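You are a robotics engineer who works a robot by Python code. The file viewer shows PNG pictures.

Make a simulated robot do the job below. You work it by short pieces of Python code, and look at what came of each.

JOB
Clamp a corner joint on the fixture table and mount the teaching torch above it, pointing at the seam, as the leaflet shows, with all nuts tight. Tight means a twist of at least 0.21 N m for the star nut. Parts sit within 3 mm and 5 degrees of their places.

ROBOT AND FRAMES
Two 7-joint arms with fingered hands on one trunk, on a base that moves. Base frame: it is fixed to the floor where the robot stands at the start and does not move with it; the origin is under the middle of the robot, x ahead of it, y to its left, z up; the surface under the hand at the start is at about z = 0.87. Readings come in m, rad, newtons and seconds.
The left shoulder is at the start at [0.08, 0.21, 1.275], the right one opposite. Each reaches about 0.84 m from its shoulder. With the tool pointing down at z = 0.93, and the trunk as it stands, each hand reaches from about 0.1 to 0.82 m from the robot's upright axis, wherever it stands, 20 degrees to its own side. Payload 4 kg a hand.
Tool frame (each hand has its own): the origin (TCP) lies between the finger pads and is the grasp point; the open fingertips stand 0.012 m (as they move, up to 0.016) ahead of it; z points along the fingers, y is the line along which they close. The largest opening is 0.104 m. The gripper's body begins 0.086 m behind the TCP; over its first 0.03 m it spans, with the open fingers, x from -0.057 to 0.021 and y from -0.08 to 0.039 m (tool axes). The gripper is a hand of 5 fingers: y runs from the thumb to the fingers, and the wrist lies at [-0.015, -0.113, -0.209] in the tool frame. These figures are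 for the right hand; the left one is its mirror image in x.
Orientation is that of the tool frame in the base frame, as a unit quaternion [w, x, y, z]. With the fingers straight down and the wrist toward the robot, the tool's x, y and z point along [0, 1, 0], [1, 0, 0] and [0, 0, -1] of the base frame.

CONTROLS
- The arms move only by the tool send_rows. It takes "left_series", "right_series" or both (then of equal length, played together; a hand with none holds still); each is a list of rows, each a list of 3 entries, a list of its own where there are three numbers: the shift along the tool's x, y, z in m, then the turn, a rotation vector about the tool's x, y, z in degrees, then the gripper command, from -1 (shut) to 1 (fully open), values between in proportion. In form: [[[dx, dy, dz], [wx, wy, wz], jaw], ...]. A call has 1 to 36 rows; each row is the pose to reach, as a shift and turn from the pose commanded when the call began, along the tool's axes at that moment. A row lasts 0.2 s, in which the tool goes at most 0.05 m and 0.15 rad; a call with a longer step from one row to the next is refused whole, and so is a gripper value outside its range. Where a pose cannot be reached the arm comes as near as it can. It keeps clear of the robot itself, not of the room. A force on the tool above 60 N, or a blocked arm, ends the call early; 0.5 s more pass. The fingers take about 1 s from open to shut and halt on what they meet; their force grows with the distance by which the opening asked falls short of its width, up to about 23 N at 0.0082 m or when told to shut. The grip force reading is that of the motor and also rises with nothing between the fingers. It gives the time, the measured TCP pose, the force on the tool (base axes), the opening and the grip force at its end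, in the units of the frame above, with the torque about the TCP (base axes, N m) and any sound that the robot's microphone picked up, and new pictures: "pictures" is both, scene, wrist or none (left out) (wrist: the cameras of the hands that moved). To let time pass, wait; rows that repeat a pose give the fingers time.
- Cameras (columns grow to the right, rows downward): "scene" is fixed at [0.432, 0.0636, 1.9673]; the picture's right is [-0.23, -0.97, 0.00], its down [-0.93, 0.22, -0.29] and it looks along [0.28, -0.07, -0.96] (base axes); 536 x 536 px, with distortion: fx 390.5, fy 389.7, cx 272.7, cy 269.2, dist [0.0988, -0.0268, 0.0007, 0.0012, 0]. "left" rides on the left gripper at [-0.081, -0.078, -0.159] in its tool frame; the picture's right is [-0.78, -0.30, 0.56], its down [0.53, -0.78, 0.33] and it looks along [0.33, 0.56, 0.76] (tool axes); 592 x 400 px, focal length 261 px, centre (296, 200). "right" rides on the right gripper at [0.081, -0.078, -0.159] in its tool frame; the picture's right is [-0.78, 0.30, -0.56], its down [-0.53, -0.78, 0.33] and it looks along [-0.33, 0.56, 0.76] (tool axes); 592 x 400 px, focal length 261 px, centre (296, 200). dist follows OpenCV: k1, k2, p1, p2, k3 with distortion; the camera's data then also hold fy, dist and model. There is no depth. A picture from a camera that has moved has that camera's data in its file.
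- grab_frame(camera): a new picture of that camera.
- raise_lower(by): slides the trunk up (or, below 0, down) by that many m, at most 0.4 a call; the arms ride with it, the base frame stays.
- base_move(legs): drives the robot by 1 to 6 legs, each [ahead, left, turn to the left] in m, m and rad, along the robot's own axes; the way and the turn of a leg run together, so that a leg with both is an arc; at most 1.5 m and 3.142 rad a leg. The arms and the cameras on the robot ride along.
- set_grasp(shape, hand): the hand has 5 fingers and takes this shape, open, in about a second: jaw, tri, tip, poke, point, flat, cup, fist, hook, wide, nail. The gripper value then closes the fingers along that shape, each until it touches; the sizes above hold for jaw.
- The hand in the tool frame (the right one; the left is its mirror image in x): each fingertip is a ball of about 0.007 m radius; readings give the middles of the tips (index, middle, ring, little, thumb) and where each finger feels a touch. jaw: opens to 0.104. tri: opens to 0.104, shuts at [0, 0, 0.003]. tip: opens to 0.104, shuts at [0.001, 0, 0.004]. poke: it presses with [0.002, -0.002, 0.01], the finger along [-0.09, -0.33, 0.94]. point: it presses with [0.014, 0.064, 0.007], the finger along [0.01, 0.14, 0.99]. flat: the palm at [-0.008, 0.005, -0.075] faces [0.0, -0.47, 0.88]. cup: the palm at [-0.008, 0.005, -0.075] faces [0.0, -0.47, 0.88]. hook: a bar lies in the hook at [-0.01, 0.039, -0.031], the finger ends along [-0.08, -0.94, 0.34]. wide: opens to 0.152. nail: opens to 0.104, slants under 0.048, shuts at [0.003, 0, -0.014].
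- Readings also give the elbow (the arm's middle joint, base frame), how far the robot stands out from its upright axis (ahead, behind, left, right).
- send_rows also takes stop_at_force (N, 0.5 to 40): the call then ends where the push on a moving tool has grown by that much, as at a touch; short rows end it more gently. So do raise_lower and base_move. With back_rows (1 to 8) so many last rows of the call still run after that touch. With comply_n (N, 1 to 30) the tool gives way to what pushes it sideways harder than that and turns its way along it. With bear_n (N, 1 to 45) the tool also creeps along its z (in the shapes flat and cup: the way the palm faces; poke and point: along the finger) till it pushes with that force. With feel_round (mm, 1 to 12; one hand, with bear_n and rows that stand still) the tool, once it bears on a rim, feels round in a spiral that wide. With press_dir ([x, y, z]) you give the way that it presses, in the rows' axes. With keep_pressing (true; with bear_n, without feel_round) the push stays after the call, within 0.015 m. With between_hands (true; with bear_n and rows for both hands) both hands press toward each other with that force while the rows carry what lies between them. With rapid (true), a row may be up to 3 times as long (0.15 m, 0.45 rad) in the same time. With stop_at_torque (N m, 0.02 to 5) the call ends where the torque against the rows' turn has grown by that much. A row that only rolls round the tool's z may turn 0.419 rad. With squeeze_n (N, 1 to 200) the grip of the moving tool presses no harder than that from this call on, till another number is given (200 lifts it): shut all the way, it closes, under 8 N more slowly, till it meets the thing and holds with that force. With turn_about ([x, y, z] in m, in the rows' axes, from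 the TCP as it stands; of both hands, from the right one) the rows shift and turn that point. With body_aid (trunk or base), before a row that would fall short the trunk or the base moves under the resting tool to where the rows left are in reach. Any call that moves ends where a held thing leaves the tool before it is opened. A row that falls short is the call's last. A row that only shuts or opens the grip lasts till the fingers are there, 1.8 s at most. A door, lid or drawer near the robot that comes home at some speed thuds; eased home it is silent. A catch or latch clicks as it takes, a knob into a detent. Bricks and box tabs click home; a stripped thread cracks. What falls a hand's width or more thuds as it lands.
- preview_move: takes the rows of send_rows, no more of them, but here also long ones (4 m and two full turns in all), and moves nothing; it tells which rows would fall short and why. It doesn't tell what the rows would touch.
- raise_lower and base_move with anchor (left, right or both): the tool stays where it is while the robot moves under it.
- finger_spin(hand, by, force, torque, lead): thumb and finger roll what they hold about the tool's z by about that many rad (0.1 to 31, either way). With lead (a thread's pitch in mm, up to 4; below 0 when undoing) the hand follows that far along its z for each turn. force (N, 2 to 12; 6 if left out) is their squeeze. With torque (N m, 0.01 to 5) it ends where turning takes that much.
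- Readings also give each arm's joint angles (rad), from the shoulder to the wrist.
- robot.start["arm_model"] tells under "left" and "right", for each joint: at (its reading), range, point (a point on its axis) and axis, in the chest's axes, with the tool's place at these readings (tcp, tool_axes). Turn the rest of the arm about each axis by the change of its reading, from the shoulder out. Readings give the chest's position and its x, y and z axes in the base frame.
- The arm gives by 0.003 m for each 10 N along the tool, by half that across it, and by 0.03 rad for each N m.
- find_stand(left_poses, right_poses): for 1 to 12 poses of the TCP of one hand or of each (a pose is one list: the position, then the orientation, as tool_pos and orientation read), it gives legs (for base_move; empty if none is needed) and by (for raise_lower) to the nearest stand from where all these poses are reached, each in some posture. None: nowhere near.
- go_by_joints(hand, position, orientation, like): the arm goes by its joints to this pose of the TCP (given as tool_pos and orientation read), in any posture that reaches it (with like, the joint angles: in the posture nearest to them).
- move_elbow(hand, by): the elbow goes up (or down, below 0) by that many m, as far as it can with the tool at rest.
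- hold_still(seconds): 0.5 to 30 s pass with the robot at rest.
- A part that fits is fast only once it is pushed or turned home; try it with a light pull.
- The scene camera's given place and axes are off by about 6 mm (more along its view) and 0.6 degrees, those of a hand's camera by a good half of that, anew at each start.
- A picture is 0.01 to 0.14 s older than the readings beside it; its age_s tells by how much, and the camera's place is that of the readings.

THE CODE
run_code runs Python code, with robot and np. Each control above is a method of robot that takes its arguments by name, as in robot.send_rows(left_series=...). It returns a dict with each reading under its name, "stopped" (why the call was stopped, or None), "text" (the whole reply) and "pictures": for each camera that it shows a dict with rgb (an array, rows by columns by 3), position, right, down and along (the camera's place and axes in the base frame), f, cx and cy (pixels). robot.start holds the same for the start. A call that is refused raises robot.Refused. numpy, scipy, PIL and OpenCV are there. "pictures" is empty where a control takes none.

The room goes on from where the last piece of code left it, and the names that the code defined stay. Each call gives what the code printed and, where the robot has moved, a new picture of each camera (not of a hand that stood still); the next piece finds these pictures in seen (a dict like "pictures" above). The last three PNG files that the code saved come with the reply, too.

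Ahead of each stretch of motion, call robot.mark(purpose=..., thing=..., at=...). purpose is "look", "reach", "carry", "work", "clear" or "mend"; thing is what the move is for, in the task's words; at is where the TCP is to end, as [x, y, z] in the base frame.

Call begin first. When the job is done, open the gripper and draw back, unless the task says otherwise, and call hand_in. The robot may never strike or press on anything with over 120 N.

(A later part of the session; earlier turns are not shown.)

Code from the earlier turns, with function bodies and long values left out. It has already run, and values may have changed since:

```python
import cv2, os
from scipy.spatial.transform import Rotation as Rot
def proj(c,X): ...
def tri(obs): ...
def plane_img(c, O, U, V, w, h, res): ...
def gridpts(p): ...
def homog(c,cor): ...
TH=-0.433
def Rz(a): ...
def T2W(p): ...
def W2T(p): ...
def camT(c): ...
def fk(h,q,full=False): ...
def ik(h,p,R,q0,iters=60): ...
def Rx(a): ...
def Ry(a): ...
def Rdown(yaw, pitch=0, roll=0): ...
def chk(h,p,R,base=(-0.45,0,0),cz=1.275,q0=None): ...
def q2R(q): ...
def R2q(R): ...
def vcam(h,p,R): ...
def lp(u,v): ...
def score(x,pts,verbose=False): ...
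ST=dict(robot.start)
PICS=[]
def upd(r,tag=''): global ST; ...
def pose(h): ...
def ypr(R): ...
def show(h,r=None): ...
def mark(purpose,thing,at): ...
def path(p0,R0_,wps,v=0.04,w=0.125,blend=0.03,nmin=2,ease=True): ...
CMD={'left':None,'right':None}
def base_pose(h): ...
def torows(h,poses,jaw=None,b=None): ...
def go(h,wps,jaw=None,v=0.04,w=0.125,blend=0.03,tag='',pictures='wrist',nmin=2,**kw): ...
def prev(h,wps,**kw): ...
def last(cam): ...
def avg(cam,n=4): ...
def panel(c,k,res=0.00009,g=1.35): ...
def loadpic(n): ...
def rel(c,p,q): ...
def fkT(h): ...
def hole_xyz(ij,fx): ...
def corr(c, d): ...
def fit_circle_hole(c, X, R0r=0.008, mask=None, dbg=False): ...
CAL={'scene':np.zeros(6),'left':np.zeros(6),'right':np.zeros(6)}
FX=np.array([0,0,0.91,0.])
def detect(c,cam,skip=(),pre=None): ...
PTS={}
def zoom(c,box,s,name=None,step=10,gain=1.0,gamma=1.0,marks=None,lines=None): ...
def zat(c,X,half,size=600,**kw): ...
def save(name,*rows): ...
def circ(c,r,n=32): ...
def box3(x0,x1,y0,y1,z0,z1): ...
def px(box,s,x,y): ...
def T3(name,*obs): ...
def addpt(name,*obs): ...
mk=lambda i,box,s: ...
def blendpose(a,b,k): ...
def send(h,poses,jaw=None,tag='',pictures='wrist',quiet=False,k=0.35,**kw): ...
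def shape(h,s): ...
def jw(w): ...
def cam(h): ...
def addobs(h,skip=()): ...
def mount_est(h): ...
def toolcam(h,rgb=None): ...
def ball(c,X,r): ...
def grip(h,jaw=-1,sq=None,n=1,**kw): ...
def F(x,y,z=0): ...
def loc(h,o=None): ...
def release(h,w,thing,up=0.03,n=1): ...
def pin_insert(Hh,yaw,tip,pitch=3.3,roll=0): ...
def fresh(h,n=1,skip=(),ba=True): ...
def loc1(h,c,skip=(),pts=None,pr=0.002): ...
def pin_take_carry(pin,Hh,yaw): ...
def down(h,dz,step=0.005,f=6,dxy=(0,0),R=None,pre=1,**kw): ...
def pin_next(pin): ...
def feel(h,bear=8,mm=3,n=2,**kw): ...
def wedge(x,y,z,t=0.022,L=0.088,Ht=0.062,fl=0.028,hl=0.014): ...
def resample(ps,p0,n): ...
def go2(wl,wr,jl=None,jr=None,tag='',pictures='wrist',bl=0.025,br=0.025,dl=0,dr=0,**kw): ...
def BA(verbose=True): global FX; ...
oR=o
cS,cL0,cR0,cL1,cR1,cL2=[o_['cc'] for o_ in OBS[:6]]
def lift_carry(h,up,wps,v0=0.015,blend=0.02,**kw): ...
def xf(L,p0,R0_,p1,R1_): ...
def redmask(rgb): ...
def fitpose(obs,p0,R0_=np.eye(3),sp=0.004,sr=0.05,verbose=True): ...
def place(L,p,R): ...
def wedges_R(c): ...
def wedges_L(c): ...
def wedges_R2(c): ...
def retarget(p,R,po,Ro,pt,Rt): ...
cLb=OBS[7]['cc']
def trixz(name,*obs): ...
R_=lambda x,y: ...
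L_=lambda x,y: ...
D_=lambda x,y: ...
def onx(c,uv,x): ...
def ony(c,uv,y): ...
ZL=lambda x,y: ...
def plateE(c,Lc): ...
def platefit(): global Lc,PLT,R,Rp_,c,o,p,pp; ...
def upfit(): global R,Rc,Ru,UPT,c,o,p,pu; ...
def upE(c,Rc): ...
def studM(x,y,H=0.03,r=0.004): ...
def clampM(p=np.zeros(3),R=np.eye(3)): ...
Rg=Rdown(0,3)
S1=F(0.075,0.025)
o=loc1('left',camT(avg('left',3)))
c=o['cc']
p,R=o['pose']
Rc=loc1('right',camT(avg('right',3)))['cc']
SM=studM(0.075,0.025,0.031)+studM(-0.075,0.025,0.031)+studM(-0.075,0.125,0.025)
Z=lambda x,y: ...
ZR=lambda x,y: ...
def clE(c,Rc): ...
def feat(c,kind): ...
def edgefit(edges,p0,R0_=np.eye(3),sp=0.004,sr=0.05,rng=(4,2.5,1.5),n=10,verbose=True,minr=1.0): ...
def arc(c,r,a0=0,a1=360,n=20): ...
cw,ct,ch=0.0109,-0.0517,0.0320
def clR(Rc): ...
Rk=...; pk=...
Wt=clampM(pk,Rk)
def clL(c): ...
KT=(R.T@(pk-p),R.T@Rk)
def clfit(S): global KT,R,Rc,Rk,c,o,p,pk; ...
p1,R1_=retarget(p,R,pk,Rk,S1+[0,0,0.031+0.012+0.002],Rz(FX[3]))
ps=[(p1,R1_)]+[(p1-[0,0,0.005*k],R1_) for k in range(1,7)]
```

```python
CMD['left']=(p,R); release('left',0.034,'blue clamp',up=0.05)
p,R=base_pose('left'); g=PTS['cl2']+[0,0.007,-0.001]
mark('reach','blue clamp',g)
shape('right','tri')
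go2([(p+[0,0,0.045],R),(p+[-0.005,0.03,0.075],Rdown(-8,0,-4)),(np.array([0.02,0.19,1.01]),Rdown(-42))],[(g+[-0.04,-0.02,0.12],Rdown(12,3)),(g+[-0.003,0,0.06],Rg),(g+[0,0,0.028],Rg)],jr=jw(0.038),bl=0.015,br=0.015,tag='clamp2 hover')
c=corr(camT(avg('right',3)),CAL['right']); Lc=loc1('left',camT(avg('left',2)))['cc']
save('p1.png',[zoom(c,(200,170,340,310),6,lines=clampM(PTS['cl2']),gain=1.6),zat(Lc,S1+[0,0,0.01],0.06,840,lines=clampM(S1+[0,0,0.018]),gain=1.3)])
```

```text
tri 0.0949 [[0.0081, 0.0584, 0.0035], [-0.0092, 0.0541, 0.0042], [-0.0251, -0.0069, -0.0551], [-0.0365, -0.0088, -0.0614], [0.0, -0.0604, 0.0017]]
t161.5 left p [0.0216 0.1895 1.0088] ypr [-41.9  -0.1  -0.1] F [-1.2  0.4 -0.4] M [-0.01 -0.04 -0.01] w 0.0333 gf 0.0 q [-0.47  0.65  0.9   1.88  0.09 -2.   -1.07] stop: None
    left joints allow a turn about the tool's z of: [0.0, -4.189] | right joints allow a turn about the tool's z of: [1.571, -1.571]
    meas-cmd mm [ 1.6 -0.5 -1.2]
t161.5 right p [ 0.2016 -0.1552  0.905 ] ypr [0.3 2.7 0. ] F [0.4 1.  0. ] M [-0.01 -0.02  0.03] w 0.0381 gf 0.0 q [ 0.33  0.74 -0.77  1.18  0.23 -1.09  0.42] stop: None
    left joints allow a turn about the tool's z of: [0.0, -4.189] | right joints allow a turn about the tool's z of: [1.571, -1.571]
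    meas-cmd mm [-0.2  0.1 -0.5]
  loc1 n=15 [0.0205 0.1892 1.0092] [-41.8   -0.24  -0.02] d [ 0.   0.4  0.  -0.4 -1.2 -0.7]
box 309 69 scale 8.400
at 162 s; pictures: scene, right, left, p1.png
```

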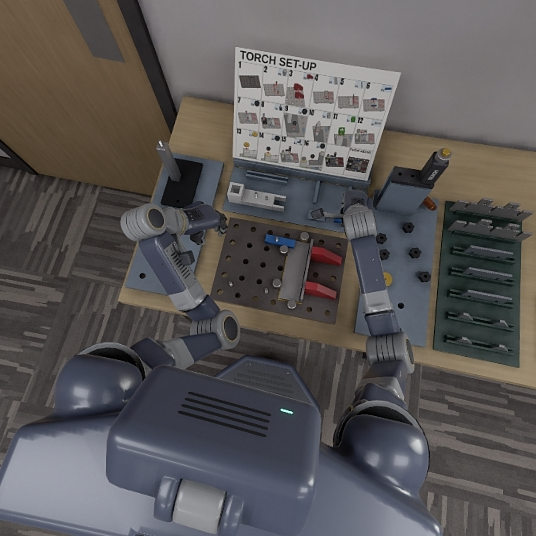

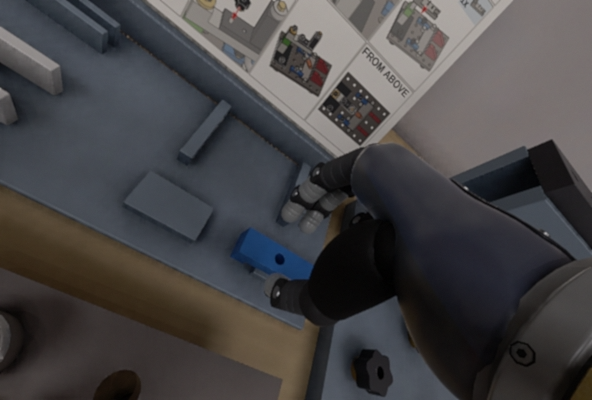

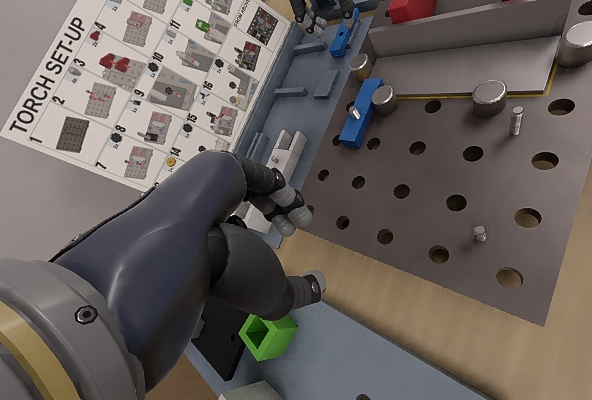

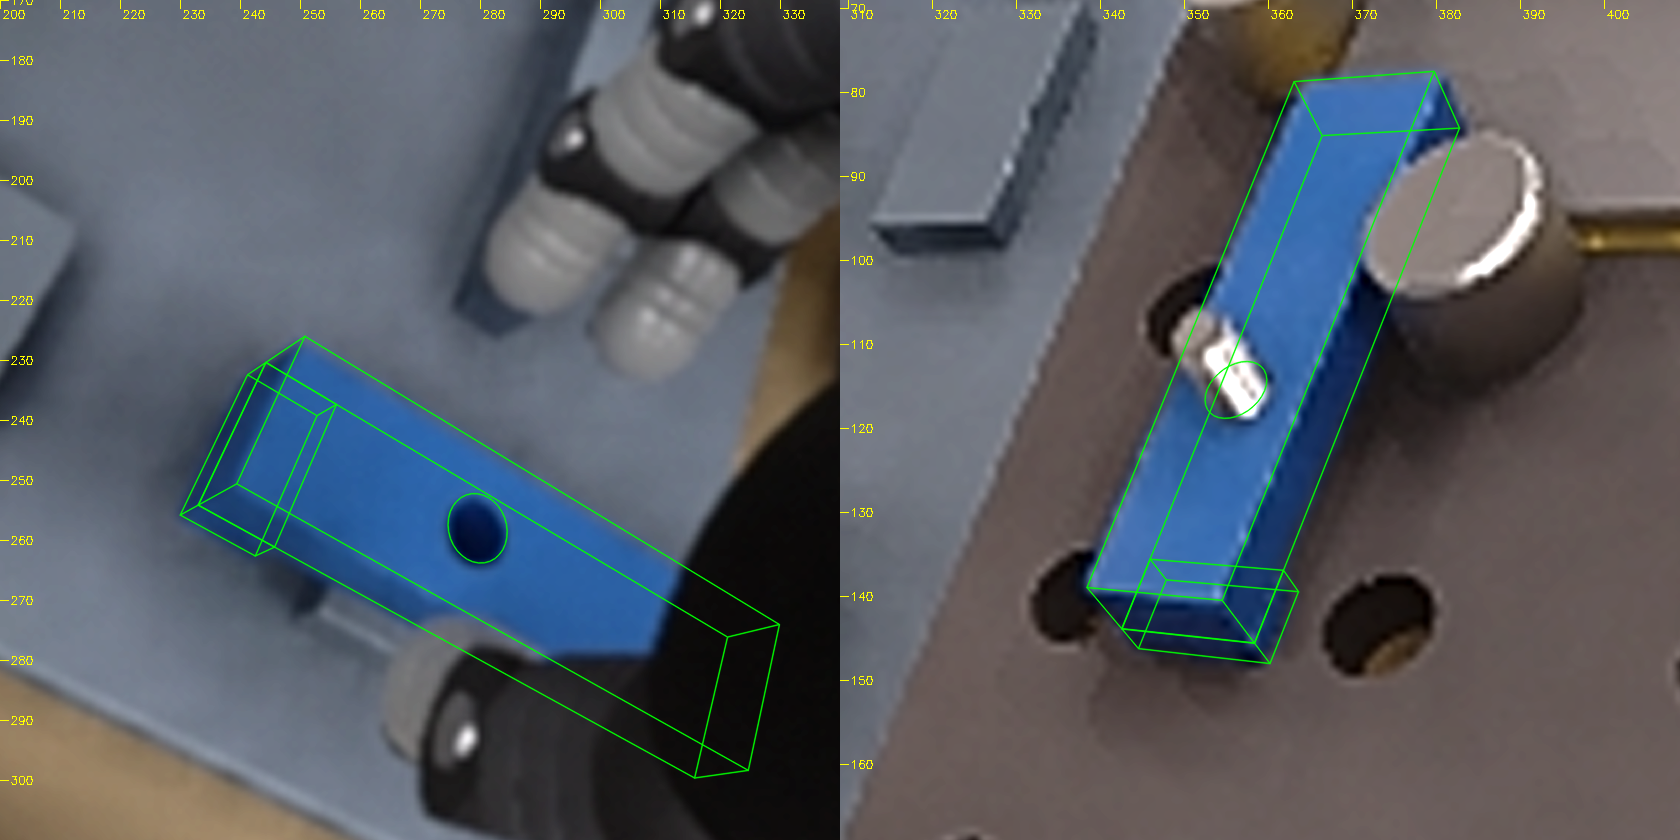

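```python
def links(h,q,chest=None):
    C=np.array(ST['chest axes']).T; cp=np.array(ST['chest position'])
    pt,Rt,pts,axs=fk(h,q,True); f=lambda X:W2T(cp+C@X); R=Rz(TH).T@C@Rt; p=f(pt); s=1 if h=='right' else -1
    sh,el,wr=f(pts[1]),f(pts[3]),f(pts[5]); camp=p+R@np.array([0.081*s,-0.078,-0.159]); palm=p+R@np.array([-0.015*s,-0.005,-0.085])
    return [('upper',sh,el,0.055),('fore',el,wr,0.05),('hand',wr,palm,0.048),('fing',palm,p+R@[0,0.02,-0.01],0.035),('cam',camp,p+R@np.array([0.0*s,-0.09,-0.18]),0.025)]
def segd(a,b,c_,d):
    t=np.linspace(0,1,15)[:,None]; A=a+(b-a)*t; B=c_+(d-c_)*t; return np.linalg.norm(A[:,None]-B[None],axis=2).min()
def gap(ql,qr):
    return sorted([(round(segd(a[1],a[2],b[1],b[2])-a[3]-b[3],3),a[0],b[0]) for a in links('left',ql) for b in links('right',qr)])[:3]
def ikT(h,p,R,q0=None):
    C=np.array(ST['chest axes']).T; cp=np.array(ST['chest position'])
    q,ep,er,el=ik(h,C.T@(T2W(p)-cp),C.T@Rz(TH)@R,ST[h+'_joint angles'] if q0 is None else q0)
    return q,round(ep,3),round(er,3),W2T(cp+C@el)
print(W2T(ST['left_elbow']),W2T(ST['right_elbow']))
S2=F(-0.075,0.025)
for dz in (0.017,0.09):
    qr=ikT('right',S2+[0,0.007,dz],Rg); print(qr); print(gap(ST['left_joint angles'],qr[0]))
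    for pl,yl in (((0.02,0.27,1.03),-50),((0.05,0.28,1.03),-65),((0.08,0.25,1.02),-70)):
        ql=ikT('left',np.array(pl),Rdown(yl)); print('  ',pl,yl,ql,gap(ql[0],qr[0]),proj(vcam('left',pl,Rdown(yl)),np.array([S2+[0,0,.03],S1+[0,0,.03]])).round())
```

```text
[-0.2229  0.1135  1.0272] [-0.192  -0.2901  1.0434]
(array([-0.3329,  0.1928, -0.6749,  1.88  , -0.4589, -1.6221,  0.8956]), np.float64(0.0), np.float64(0.0), array([-0.3242, -0.2107,  0.9765]))
[(np.float64(-0.029), 'fore', 'cam'), (np.float64(-0.0), 'upper', 'cam'), (np.float64(0.027), 'upper', 'hand')]
   (0.02, 0.27, 1.03) -50 (array([ 1.1482,  0.8819, -0.9872,  1.7143,  1.2565, -1.5921, -0.6045]), np.float64(0.0), np.float64(0.0), array([-0.2873,  0.4187,  1.0742])) [(np.float64(0.16), 'cam', 'cam'), (np.float64(0.182), 'fing', 'cam'), (np.float64(0.183), 'fing', 'hand')] [[493.  43.]
 [353.  74.]]
   (0.05, 0.28, 1.03) -65 (array([ 1.054 ,  1.0435, -1.0256,  1.4457,  1.464 , -1.5846, -0.9066]), np.float64(0.0), np.float64(0.0), array([-0.2534,  0.4362,  1.1135])) [(np.float64(0.189), 'upper', 'fore'), (np.float64(0.191), 'upper', 'hand'), (np.float64(0.199), 'upper', 'cam')] [[451.  29.]
 [329.  83.]]
   (0.08, 0.25, 1.02) -70 (array([ 0.8855,  1.0405, -0.9617,  1.3161,  1.4183, -1.5899, -0.9802]), np.float64(0.0), np.float64(0.0), array([-0.2168,  0.4129,  1.1118])) [(np.float64(0.184), 'upper', 'cam'), (np.float64(0.187), 'upper', 'fore'), (np.float64(0.189), 'upper', 'hand')] [[464.  28.]
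 [333.  92.]]
(array([-0.5696,  0.3524, -0.4278,  1.9816, -0.4469, -1.862 ,  0.7696]), np.float64(0.0), np.float64(0.0), array([-0.2906, -0.1733,  0.9861]))
[(np.float64(0.006), 'fore', 'cam'), (np.float64(0.039), 'upper', 'cam'), (np.float64(0.047), 'cam', 'cam')]
   (0.02, 0.27, 1.03) -50 (array([ 1.1482,  0.8819, -0.9872,  1.7143,  1.2565, -1.5921, -0.6045]), np.float64(0.0), np.float64(0.0), array([-0.2873,  0.4187,  1.0742])) [(np.float64(0.132), 'cam', 'cam'), (np.float64(0.16), 'upper', 'fore'), (np.float64(0.162), 'upper', 'hand')] [[493.  43.]
 [353.  74.]]
   (0.05, 0.28, 1.03) -65 (array([ 1.054 ,  1.0435, -1.0256,  1.4457,  1.464 , -1.5846, -0.9066]), np.float64(0.0), np.float64(0.0), array([-0.2534,  0.4362,  1.1135])) [(np.float64(0.16), 'upper', 'fore'), (np.float64(0.162), 'upper', 'hand'), (np.float64(0.168), 'upper', 'cam')] [[451.  29.]
 [329.  83.]]
   (0.08, 0.25, 1.02) -70 (array([ 0.8855,  1.0405, -0.9617,  1.3161,  1.4183, -1.5899, -0.9802]), np.float64(0.0), np.float64(0.0), array([-0.2168,  0.4129,  1.1118])) [(np.float64(0.156), 'upper', 'cam'), (np.float64(0.16), 'upper', 'fore'), (np.float64(0.162), 'upper', 'hand')] [[464.  28.]
 [333.  92.]]
at 162 s; pictures: none, as the robot has not moved
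```

```python
q0=np.array(ST['left_joint angles']); qr=ikT('right',S2+[0,0.007,0.09],Rg)[0]
def jpath(h,q0,q1):
    C=np.array(ST['chest axes']).T; cp=np.array(ST['chest position'])
    return np.array([W2T(cp+C@fk(h,q0+(q1-q0)*t)[0]) for t in np.linspace(0,1,7)])
for pl,yl,pt in (((0.03,0.23,1.02),-55,8),((0.03,0.22,1.02),-50,12),((0.02,0.24,1.03),-55,5),((0.04,0.22,1.01),-60,10)):
    ql=ikT('left',np.array(pl),Rdown(yl,pt),q0=[0.6,0.6,-0.5,1.8,1.0,-1.7,-0.8]); print(pl,yl,ql,gap(ql[0],qr),proj(vcam('left',pl,Rdown(yl,pt)),np.array([S2+[0,0,.05],S1+[0,0,.05],F(-0.075,0.125,0.04)])).round())
    print(jpath('left',q0,ql[0]).round(3).tolist())
```

```text
(0.03, 0.23, 1.02) -55 (array([ 1.1063,  0.7679, -0.9591,  1.7104,  1.2776, -1.519 , -0.7179]), np.float64(0.0), np.float64(0.0), array([-0.2894,  0.3933,  1.0497])) [(np.float64(0.116), 'cam', 'cam'), (np.float64(0.137), 'fing', 'fing'), (np.float64(0.155), 'fing', 'hand')] [[486.  65.]
 [342. 107.]
 [485. 164.]]
[[0.019, 0.19, 1.01], [0.065, 0.203, 1.06], [0.09, 0.211, 1.096], [0.097, 0.215, 1.11], [0.09, 0.218, 1.098], [0.068, 0.224, 1.065], [0.03, 0.23, 1.02]]
(0.03, 0.22, 1.02) -50 (array([ 1.0603,  0.6152, -0.8283,  1.7829,  1.1575, -1.5346, -0.6993]), np.float64(0.0), np.float64(0.0), array([-0.2983,  0.3557,  1.0207])) [(np.float64(0.1), 'cam', 'cam'), (np.float64(0.13), 'fing', 'fing'), (np.float64(0.148), 'fing', 'hand')] [[514.  82.]
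 [359. 116.]
 [502. 189.]]
[[0.019, 0.19, 1.01], [0.057, 0.21, 1.049], [0.078, 0.223, 1.076], [0.084, 0.229, 1.085], [0.078, 0.23, 1.076], [0.059, 0.227, 1.052], [0.03, 0.22, 1.02]]
(0.02, 0.24, 1.03) -55 (array([ 1.156 ,  0.8581, -1.0288,  1.7337,  1.3304, -1.5228, -0.6624]), np.float64(0.0), np.float64(0.0), array([-0.2911,  0.4155,  1.0695])) [(np.float64(0.12), 'cam', 'cam'), (np.float64(0.143), 'fing', 'fing'), (np.float64(0.157), 'fing', 'hand')] [[471.  63.]
 [336. 101.]
 [468. 157.]]
[[0.019, 0.19, 1.01], [0.068, 0.202, 1.069], [0.093, 0.21, 1.113], [0.099, 0.214, 1.131], [0.09, 0.218, 1.118], [0.064, 0.227, 1.081], [0.02, 0.24, 1.03]]
(0.04, 0.22, 1.01) -60 (array([ 1.0587,  0.764 , -0.9466,  1.6284,  1.3256, -1.5039, -0.8328]), np.float64(0.0), np.float64(0.0), array([-0.281 ,  0.3885,  1.0488])) [(np.float64(0.125), 'cam', 'cam'), (np.float64(0.131), 'fing', 'fing'), (np.float64(0.153), 'fing', 'hand')] [[477.  64.]
 [334. 116.]
 [488. 160.]]
[[0.019, 0.19, 1.01], [0.066, 0.198, 1.057], [0.093, 0.202, 1.091], [0.102, 0.203, 1.101], [0.096, 0.206, 1.088], [0.075, 0.211, 1.054], [0.04, 0.22, 1.01]]
at 162 s; pictures: none, as the robot has not moved
```

```python
def gbj(h,p,R,like=None):
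    kw={} if like is None else dict(like=[float(a) for a in like])
    r=upd(robot.go_by_joints(hand=h,position=[float(a) for a in T2W(p)],orientation=R2q(Rz(TH)@R),**kw)); CMD[h]=(np.array(p,float),R); show(h); print('elbow',W2T(ST[h+'_elbow'])); return r
pl=np.array([0.03,0.23,1.02]); ql=ikT('left',pl,Rdown(-55,8),q0=[0.6,0.6,-0.5,1.8,1.0,-1.7,-0.8])[0]
mark('clear','blue clamp',pl)
gbj('left',pl,Rdown(-55,8),ql)
pc_,Rc_=loc('right',dict(cc=c)); print(pc_,CMD['right'][0])
CMD['right']=(0.7*pc_+0.3*CMD['right'][0],CMD['right'][1])
mark('reach','blue clamp',g)
go('right',[(g,Rg)],v=0.012,pictures='none',stop_at_force=4)
grip('right',-1,sq=13,tag='clamp2 grip')
assert 0.014<ST['right_grip_width']<0.025
p,R=base_pose('right'); hov=S2+[0,0.007,0.031+0.012+0.007-0.001]; Rh=Rdown(0,2,-5)
mark('carry','blue clamp',S2+[0,0.007,0.017])
wps=[(p+[0,0,0.05],R),(p+[-0.02,0.02,0.125],R),(np.array([-0.02,0.015,1.005]),Rh),(hov+[0.005,0,0.025],Rh),(hov,Rh)]
lift_carry('right',0.02,wps,tag='clamp2 over')
o=loc1('right',camT(avg('right',3))); c=o['cc']; p,R=o['pose']; Lc=loc1('left',camT(avg('left',3)))['cc']; print(ST['right_fingertips'])
Wt=clampM(p+[0,-0.007,0.001])
save('p1.png',[zoom(c,(210,190,340,310),6,lines=Wt+SM,gain=1.7)[:700],zat(Lc,p,0.07,700,gain=1.3,lines=Wt+SM)])
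```

```text
t165.0 left p [0.0303 0.2319 1.0194] ypr [-55.    8.1   0.2] F [-0.4  0.1  0.2] M [-0.01 -0.03  0.03] w 0.0333 gf 0.1 q [ 1.09  0.73 -0.91  1.72  1.24 -1.55 -0.73] stop: None
elbow [-0.2897  0.387   1.0438]
[ 0.201  -0.1548  0.9048] [ 0.2017 -0.1553  0.9053]
t166.7 right p [ 0.203  -0.1554  0.8768] ypr [-0.2  2.7  0. ] F [0.3 0.3 0.4] M [ 0.    0.01 -0.01] w 0.0381 gf 0.0 q [ 0.31  0.71 -0.77  1.11  0.2  -1.01  0.43] stop: None
    right joints allow a turn about the tool's z of: [1.396, -1.396]
    meas-cmd mm [ 1.2 -0.  -0.7]  fk-cmd [-0.8 -0.   3.1]
t168.2 right p [ 0.2038 -0.1556  0.8789] ypr [-0.2  2.7  0. ] F [-0.4  0.2 -0.3] M [-0.03 -0.   -0.02] w 0.0157 gf 13.0 q [ 0.31  0.71 -0.77  1.12  0.2  -1.01  0.43] stop: None
    left_mean force: [-0.13, -0.12, 0.01] | right_mean force: [0.14, -0.01, 0.19] | right_touch: [[0.0095, 0.0099, 0.0039], [-0.0084, 0.01, 0.0039], -, -, [0.0001, -0.0124, 0.0033]] | right joints allow a turn about the tool's z of: [1.396, -1.396]
    meas-cmd mm [ 1.6 -0.2  1.6]  fk-cmd [-1.3  0.2  3.9]
    tips [[0.0074, 0.016, 0.004], [-0.0088, 0.0145, 0.0044], [-0.0249, -0.0072, -0.0575], [-0.0364, -0.0085, -0.0635], [0.0003, -0.0174, 0.003]]
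t172.6 right p [-0.0709  0.0294  0.9547] ypr [-0.   1.9 -5.1] F [-0.3 -0.5 -2.1] M [ 0.   -0.01 -0.01] w 0.0157 gf 13.2 q [-0.07  0.49 -1.12  1.87 -0.23 -1.89  1.06] stop: None
    right_touch: [[0.0086, 0.0098, 0.0046], [-0.0093, 0.0095, 0.0042], -, -, [0.0013, -0.0117, 0.003]] | right joints allow a turn about the tool's z of: [0.175, -4.363]
    meas-cmd mm [ 2.1 -2.6 -0.7]  fk-cmd [-0.4 -0.8 -0. ]
  loc1 n=16 [-0.0709  0.0304  0.9523] [-0.12  1.84 -5.  ] d [ 0.9  0.8  1.4  0.  -0.3 -0.9]
  loc1 n=16 [0.0297 0.2305 1.0197] [-54.89   7.93   0.14] d [ 0.2  1.2 -0.9  0.6 -0.8  0.1]
[[0.0091, 0.0149, 0.0052], [-0.0088, 0.0145, 0.0044], [-0.0252, -0.0035, -0.0657], [-0.0372, -0.006, -0.0695], [0.0003, -0.0174, 0.003]]
box 408 -5 scale 4.545
at 173 s; pictures: scene, right, left, p1.png
```

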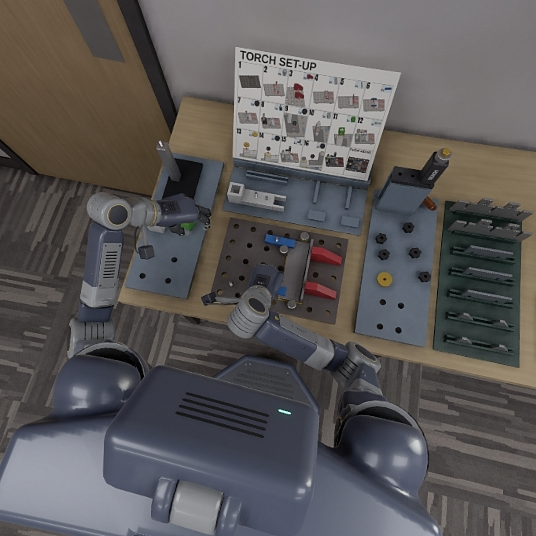

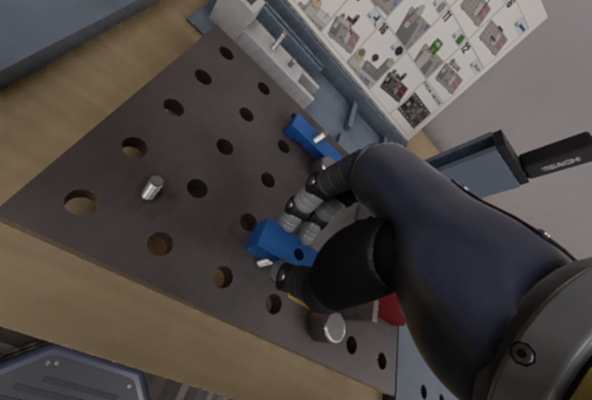

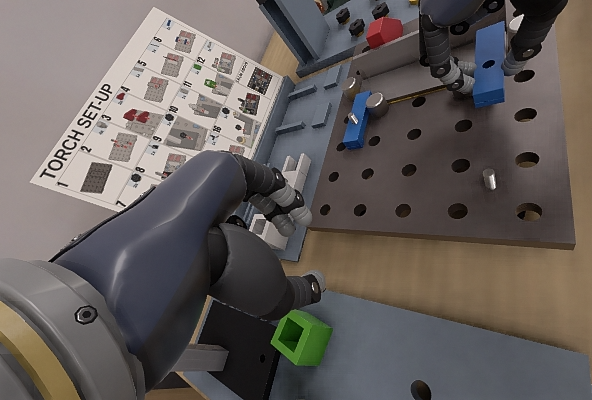

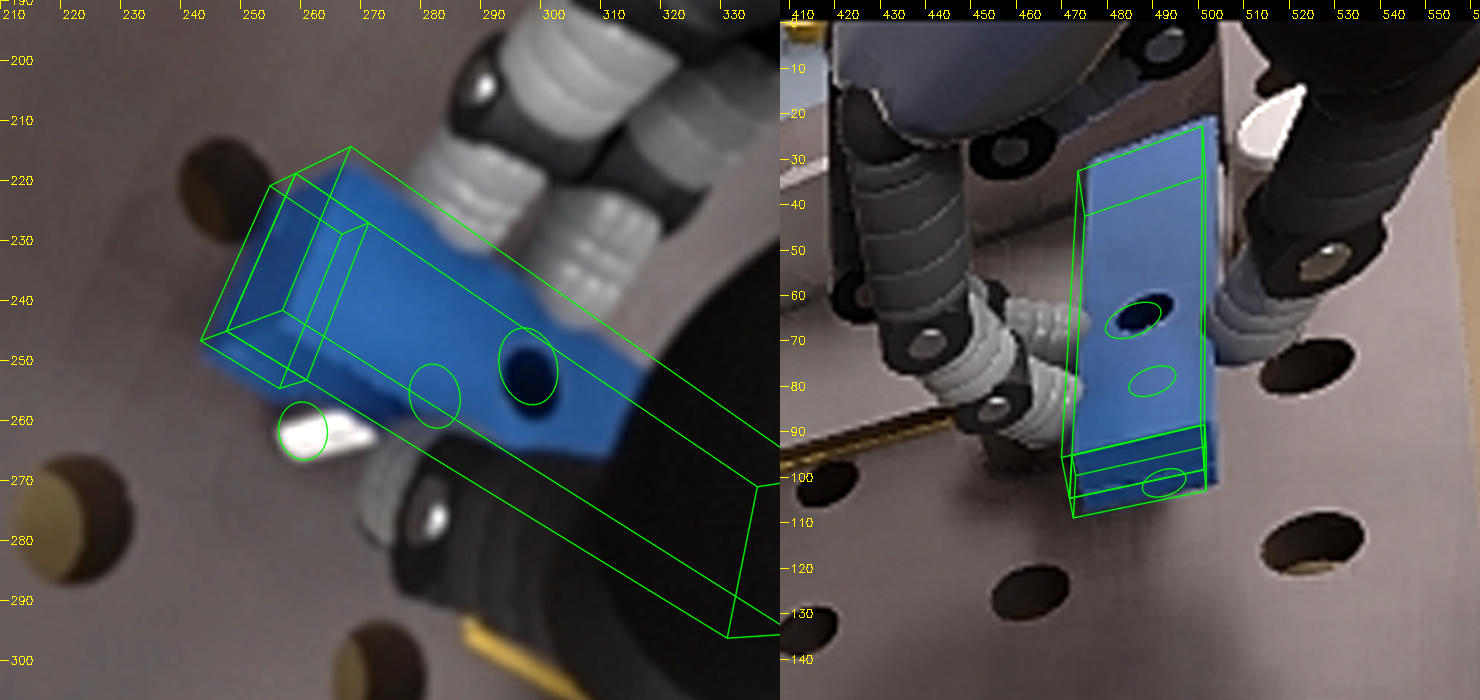

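```python
def cl2E(c,Lc): return [(c,'B',arc([0,0,0],0.0046),None),(c,'blue',[cw,ch,-0.018],[-cw,ch,-0.018]),(c,'blue',[cw,ch,0],[cw,0.022,0]),(c,'B',[cw,ch,0],[-cw,ch,0]),(c,'B',[-cw,ch,0],[-cw,0.01,0]),
  (Lc,'B',arc([0,0,0],0.0046),None),(Lc,'blue',[cw,ct,0],[cw,-0.012,0]),(Lc,'blue',[cw,ct,0],[-cw,ct,0]),(Lc,'B',[cw,ch,0],[-cw,ch,0]),(Lc,'blue',[-cw,ct,0],[-cw,-0.015,0]),(Lc,'blue',[cw,ch,-0.018],[-cw,ch,-0.018]),(Lc,'blue',[-cw,ch,0],[-cw,ch,-0.018])]
def cl2fit(init=None):
    global o,c,p,R,Lc,pk,Rk,KT
    o=loc1('right',camT(avg('right',3))); c=o['cc']; p,R=o['pose']; Lc=loc1('left',camT(avg('left',3)))['cc']
    pk,Rk=edgefit(cl2E(c,Lc),*(init or (p+R@KT[0],R@KT[1])),rng=(3,2,1.5,1.2),sr=0.1); KT=(R.T@(pk-p),R.T@Rk)
    Wt=clampM(pk,Rk); print('hole bottom - stud',pk+Rk@[0,0,-0.012]-S2)
    save('p1.png',[zoom(c,(210,190,340,310),6,lines=Wt,gain=1.7)[:700],zat(Lc,p,0.07,700,gain=1.3,lines=Wt)])
cl2fit((p+[-0.002,-0.008,0.001],np.eye(3)))
CMD['right']=(0.6*p+0.4*CMD['right'][0],CMD['right'][1])
p1,R1_=retarget(p,R,pk,Rk,S2+[0,0,0.031+0.012+0.0025],Rz(FX[3])); print(p1-p,ypr(R1_))
send('right',[blendpose(CMD['right'],(p1,R1_),0.6),(p1,R1_)],tag='clamp2 low')
cl2fit()
```

```text
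loc1 n=16 [-0.0709  0.0304  0.9523] [-0.12  1.83 -4.99] d [ 1.   0.8  1.4  0.1 -0.1 -0.9]
  loc1 n=16 [0.0297 0.2305 1.0197] [-54.89   7.93   0.15] d [ 0.2  1.2 -0.9  0.6 -0.7  0. ]
edgefit [-0.0731  0.0238  0.9544] rot deg [-1.11  0.22 -0.21] sd [0.1 0.1 0.2] [0.2 0.5 0.1] res [(14, 0.2), (10, 0.0), (10, 0.1), (10, -0.0), (9, -0.0), (20, 0.1), (10, -0.3), (10, -0.2), (10, -0.3), (10, 0.3), (10, -0.0), (10, 0.1)]
hole bottom - stud [-0.0001 -0.0014  0.036 ]
box 408 -5 scale 4.545
[ 0.0001  0.0012 -0.0024] [-0.0158  2.0512 -3.877 ]
t173.3 right p [-0.0702  0.0325  0.9516] ypr [-0.1  2.  -4.1] F [ 0.  -0.5 -1.5] M [ 0.04 -0.    0.02] w 0.0157 gf 12.7 q [-0.06  0.48 -1.12  1.88 -0.24 -1.86  1.06] stop: None
    right_touch: [[0.0091, 0.0107, 0.0041], [-0.009, 0.0096, 0.0044], -, -, [-0.0002, -0.011, 0.0033]] | right joints allow a turn about the tool's z of: [0.349, -4.363]
    meas-cmd mm [0.6 1.  1.7]  fk-cmd [-2.8  1.5  3.1]
  loc1 n=15 [-0.0717  0.0321  0.9495] [-0.12  1.93 -4.  ] d [ 0.8 -0.3  0.7  0.   0.1 -1. ]
  loc1 n=15 [0.0296 0.2305 1.0197] [-54.88   7.93   0.16] d [ 0.4  1.1 -0.9  0.6 -0.4  0.2]
edgefit [-0.0739  0.0255  0.9515] rot deg [-0.12  0.04 -0.16] sd [0.1 0.1 0.2] [0.2 0.6 0.1] res [(14, 0.2), (10, -0.0), (10, 0.1), (10, -0.0), (9, -0.0), (20, 0.2), (10, -0.3), (10, -0.1), (10, -0.3), (10, 0.3), (10, 0.1), (10, 0.0)]
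hole bottom - stud [-0.0009  0.0005  0.0331]
box 411 -1 scale 4.605
at 173 s; pictures: scene, p1.png
```

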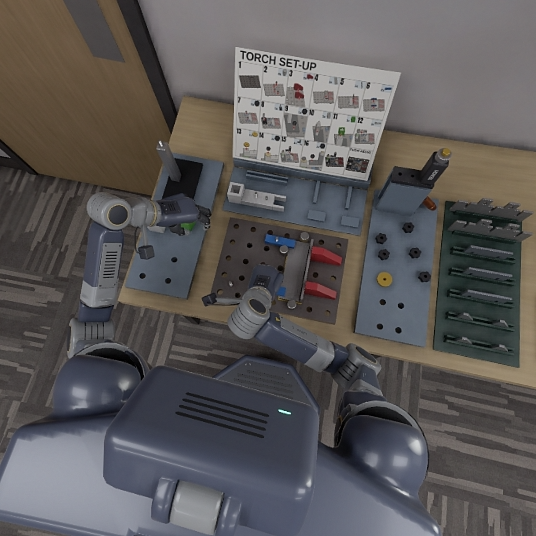

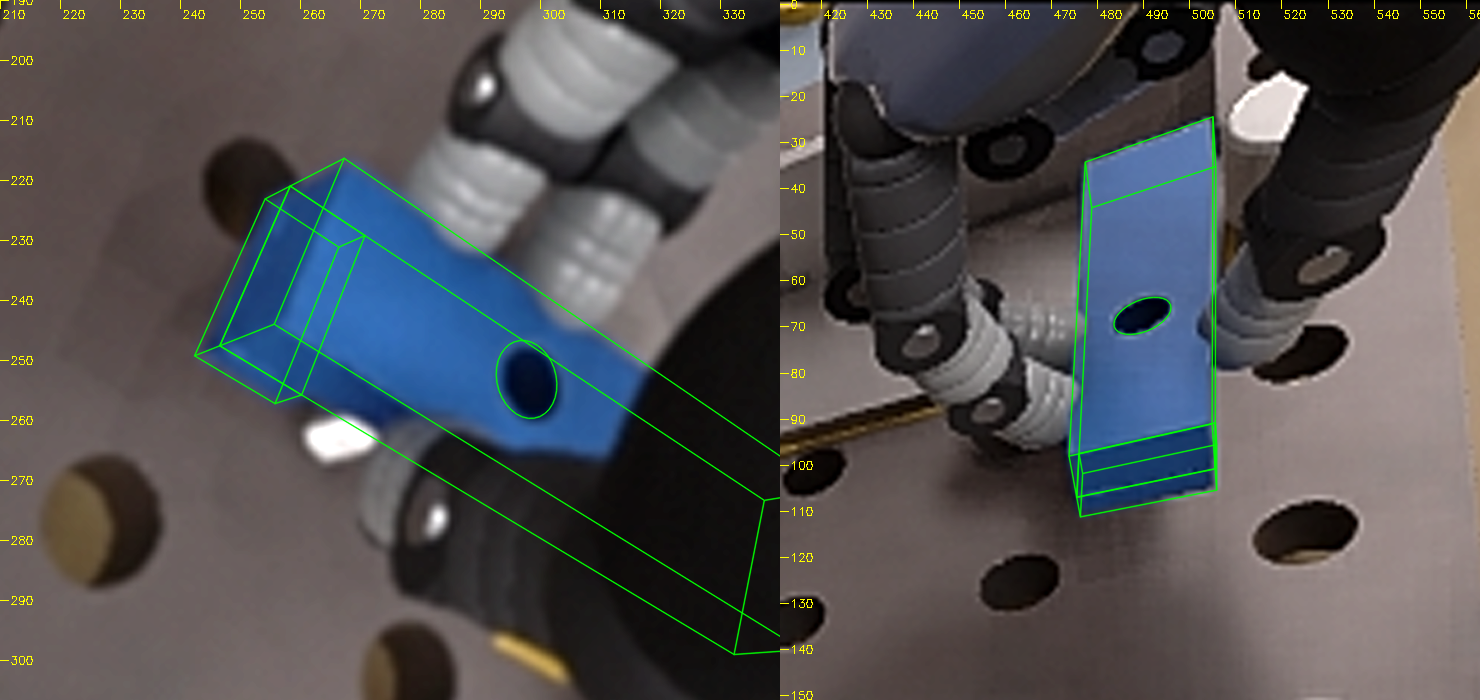

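```python
CMD['right']=(p,CMD['right'][1])
down('right',0.031,dxy=(0.0006,-0.0003),pre=0,f=4,tag='clamp2 down')
cl2fit()
```

```text
t175.5 right p [-0.0699  0.032   0.9249] ypr [ 0.  2. -4.] F [ 0.9  0.2 -0.3] M [ 0.01  0.   -0.01] w 0.0154 gf 13.2 q [-0.01  0.4  -1.16  1.84 -0.29 -1.77  1.06] stop: stopped in row 7 (right hand): the force on the tool changed by as much as was asked; the commanded pose now lies on the row's line, as far along as the tool got
    right_touch: [[0.0089, 0.0103, 0.004], [-0.0085, 0.0094, 0.0036], -, -, [-0.0005, -0.0122, 0.0027]] | right joints allow a turn about the tool's z of: [0.349, -4.363] | stopped in row 7 (right hand): the force on the tool changed by as much as was asked; the commanded pose now lies on the row's line, as far along as the tool got
    meas-cmd mm [1.2 0.3 6.4]  fk-cmd [-1.6  0.5  7.6]
  loc1 n=14 [-0.0707  0.0316  0.9226] [-0.11  2.02 -3.91] d [-0.2  0.1  1.6  0.2 -0.3 -0.3]
  loc1 n=14 [0.0297 0.2305 1.0195] [-54.88   7.95   0.15] d [ 0.4  1.2 -0.8  0.4 -0.2  0.2]
edgefit [-0.0732  0.0256  0.9249] rot deg [-0.43 -0.72 -0.51] sd [0.1 0.1 0.2] [0.2 0.6 0.2] res [(13, 0.4), (10, 0.2), (10, 0.4), (10, -0.1), (9, -0.1), (14, 0.1), (10, -0.2), (10, -0.1), (10, -0.3), (6, 0.4), (10, 0.1), (10, 0.2)]
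hole bottom - stud [-0.      0.0006  0.0065]
box 417 25 scale 4.930
at 175 s; pictures: scene, right, p1.png
```

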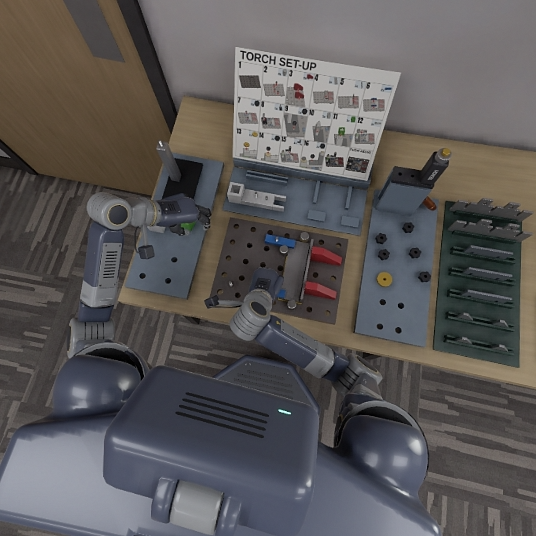

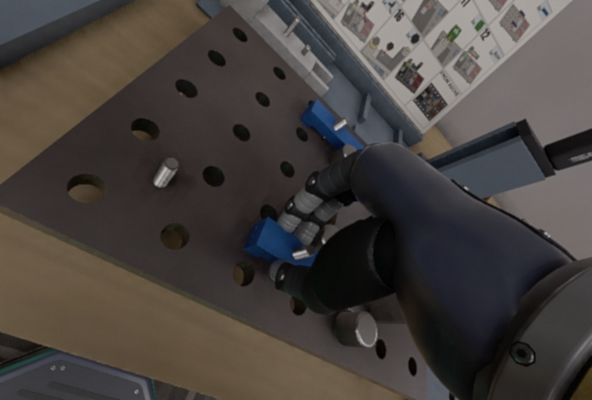

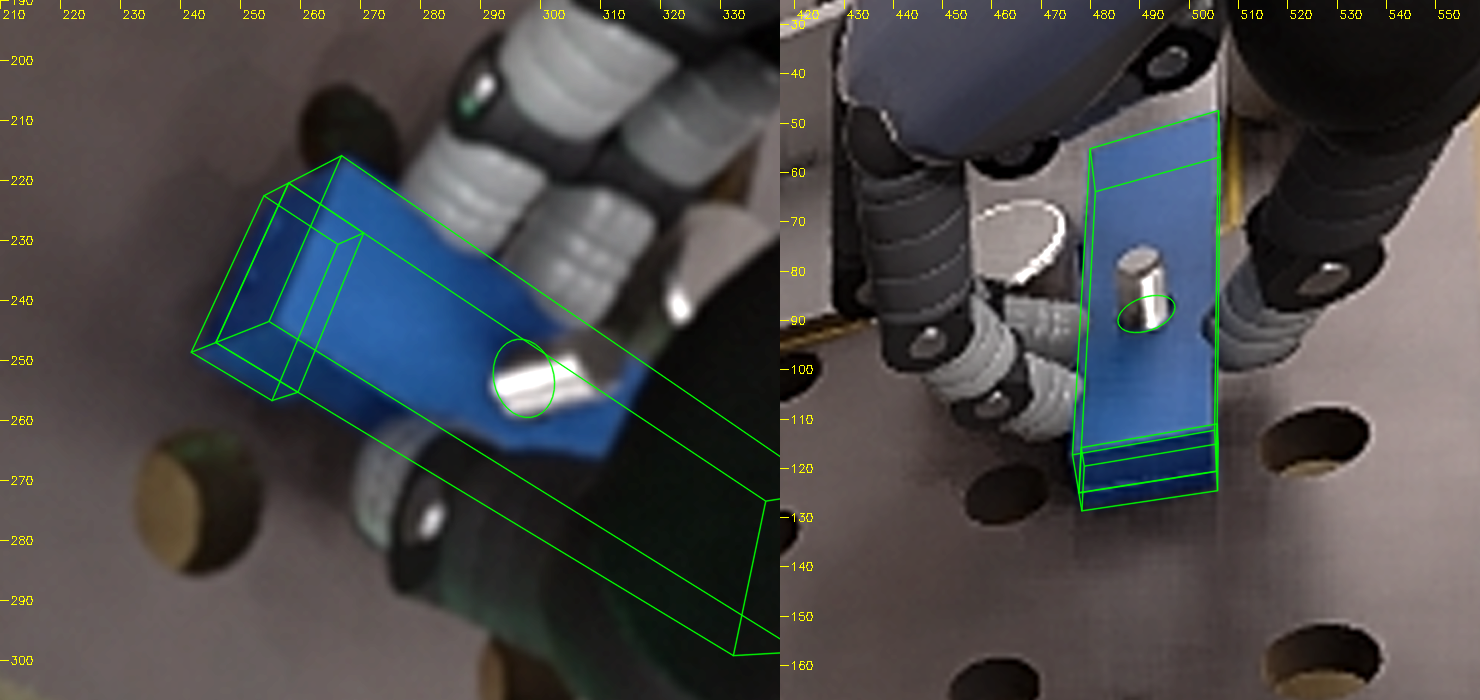

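```python
CMD['right']=(p,CMD['right'][1])
rp=[c_ for c_ in PICS if c_['cam']=='right']
cRp=loc1('right',camT([c_ for c_ in rp if c_['tag']=='upright hover'][0]))['cc']
cRw=oR['cc']; cR2=corr(camT([c_ for c_ in rp if c_['tag']=='clamp2 hover'][0]),CAL['right'])
cRn=loc1('right',camT([c_ for c_ in rp if c_['tag']=='wedge2 hover'][0]))['cc']
def top(c,X,w=0.05,res=0.000125,g=2.5):
    im=plane_img(c,np.array(X)+[w/2,w/2,0],[0,-1,0],[-1,0,0],w,w,res); im=np.clip(255*(im/255.)**0.7*g*0.7,0,255).astype(np.uint8).copy()
    n=im.shape[0]; cv2.drawMarker(im,(n//2,n//2),(255,0,255),cv2.MARKER_CROSS,8,1); return im
N=['nutA','nutB','nutC','nutD','nutE']
save('p1.png',[top(cR1,PTS[k],res=0.00015) for k in N],[top(cRn,PTS[k],res=0.00015) for k in N],[top(cLb,PTS[k],res=0.00015) for k in N],[top(cR2,PTS['nutB'],res=0.00015),top(cRp,PTS['nutC'],res=0.00015),top(cRp,PTS['nutD'],res=0.00015)])
def nutM(p,ang=0,ro=0.016,ri=0.0125,hb=0.012,H=0.019,rh=0.007):
    t=np.radians(ang+30*np.arange(13)); r=np.where(np.arange(13)%2==0,ro,ri); s=np.c_[r*np.cos(t),r*np.sin(t),0*t]
    return [p+s,p+s-[0,0,hb],circ(p,0.004),circ(p-[0,0,H],rh)]
save('p2.png',[zat(cLb,PTS['nutA']-[0,0,.01],0.025,600,gain=2,gamma=0.8,lines=nutM(PTS['nutA'])[2:]+[circ(PTS['nutA']-[0,0,0.012],0.016)]),zat(cR2,PTS['nutB']-[0,0,.01],0.025,600,gain=2.5,gamma=0.8,lines=nutM(PTS['nutB'])[2:]+[circ(PTS['nutB']-[0,0,0.012],0.016)])])
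```

```text
loc1 n=12 [ 0.0311 -0.2474  1.0339] [60.05 -0.1   0.25] d [ 1.1 -0.6  0.5  0.7  0.1 -0.8]
  loc1 n=6 [-0.099  -0.3082  0.9552] [0.09 2.79 0.04] d [ 0.3 -0.6  0.8 -0.7  0.2  0.5]
box 461 25 scale 10.714
box 338 338 scale 9.677
at 175 s; pictures: p1.png, p2.png
```

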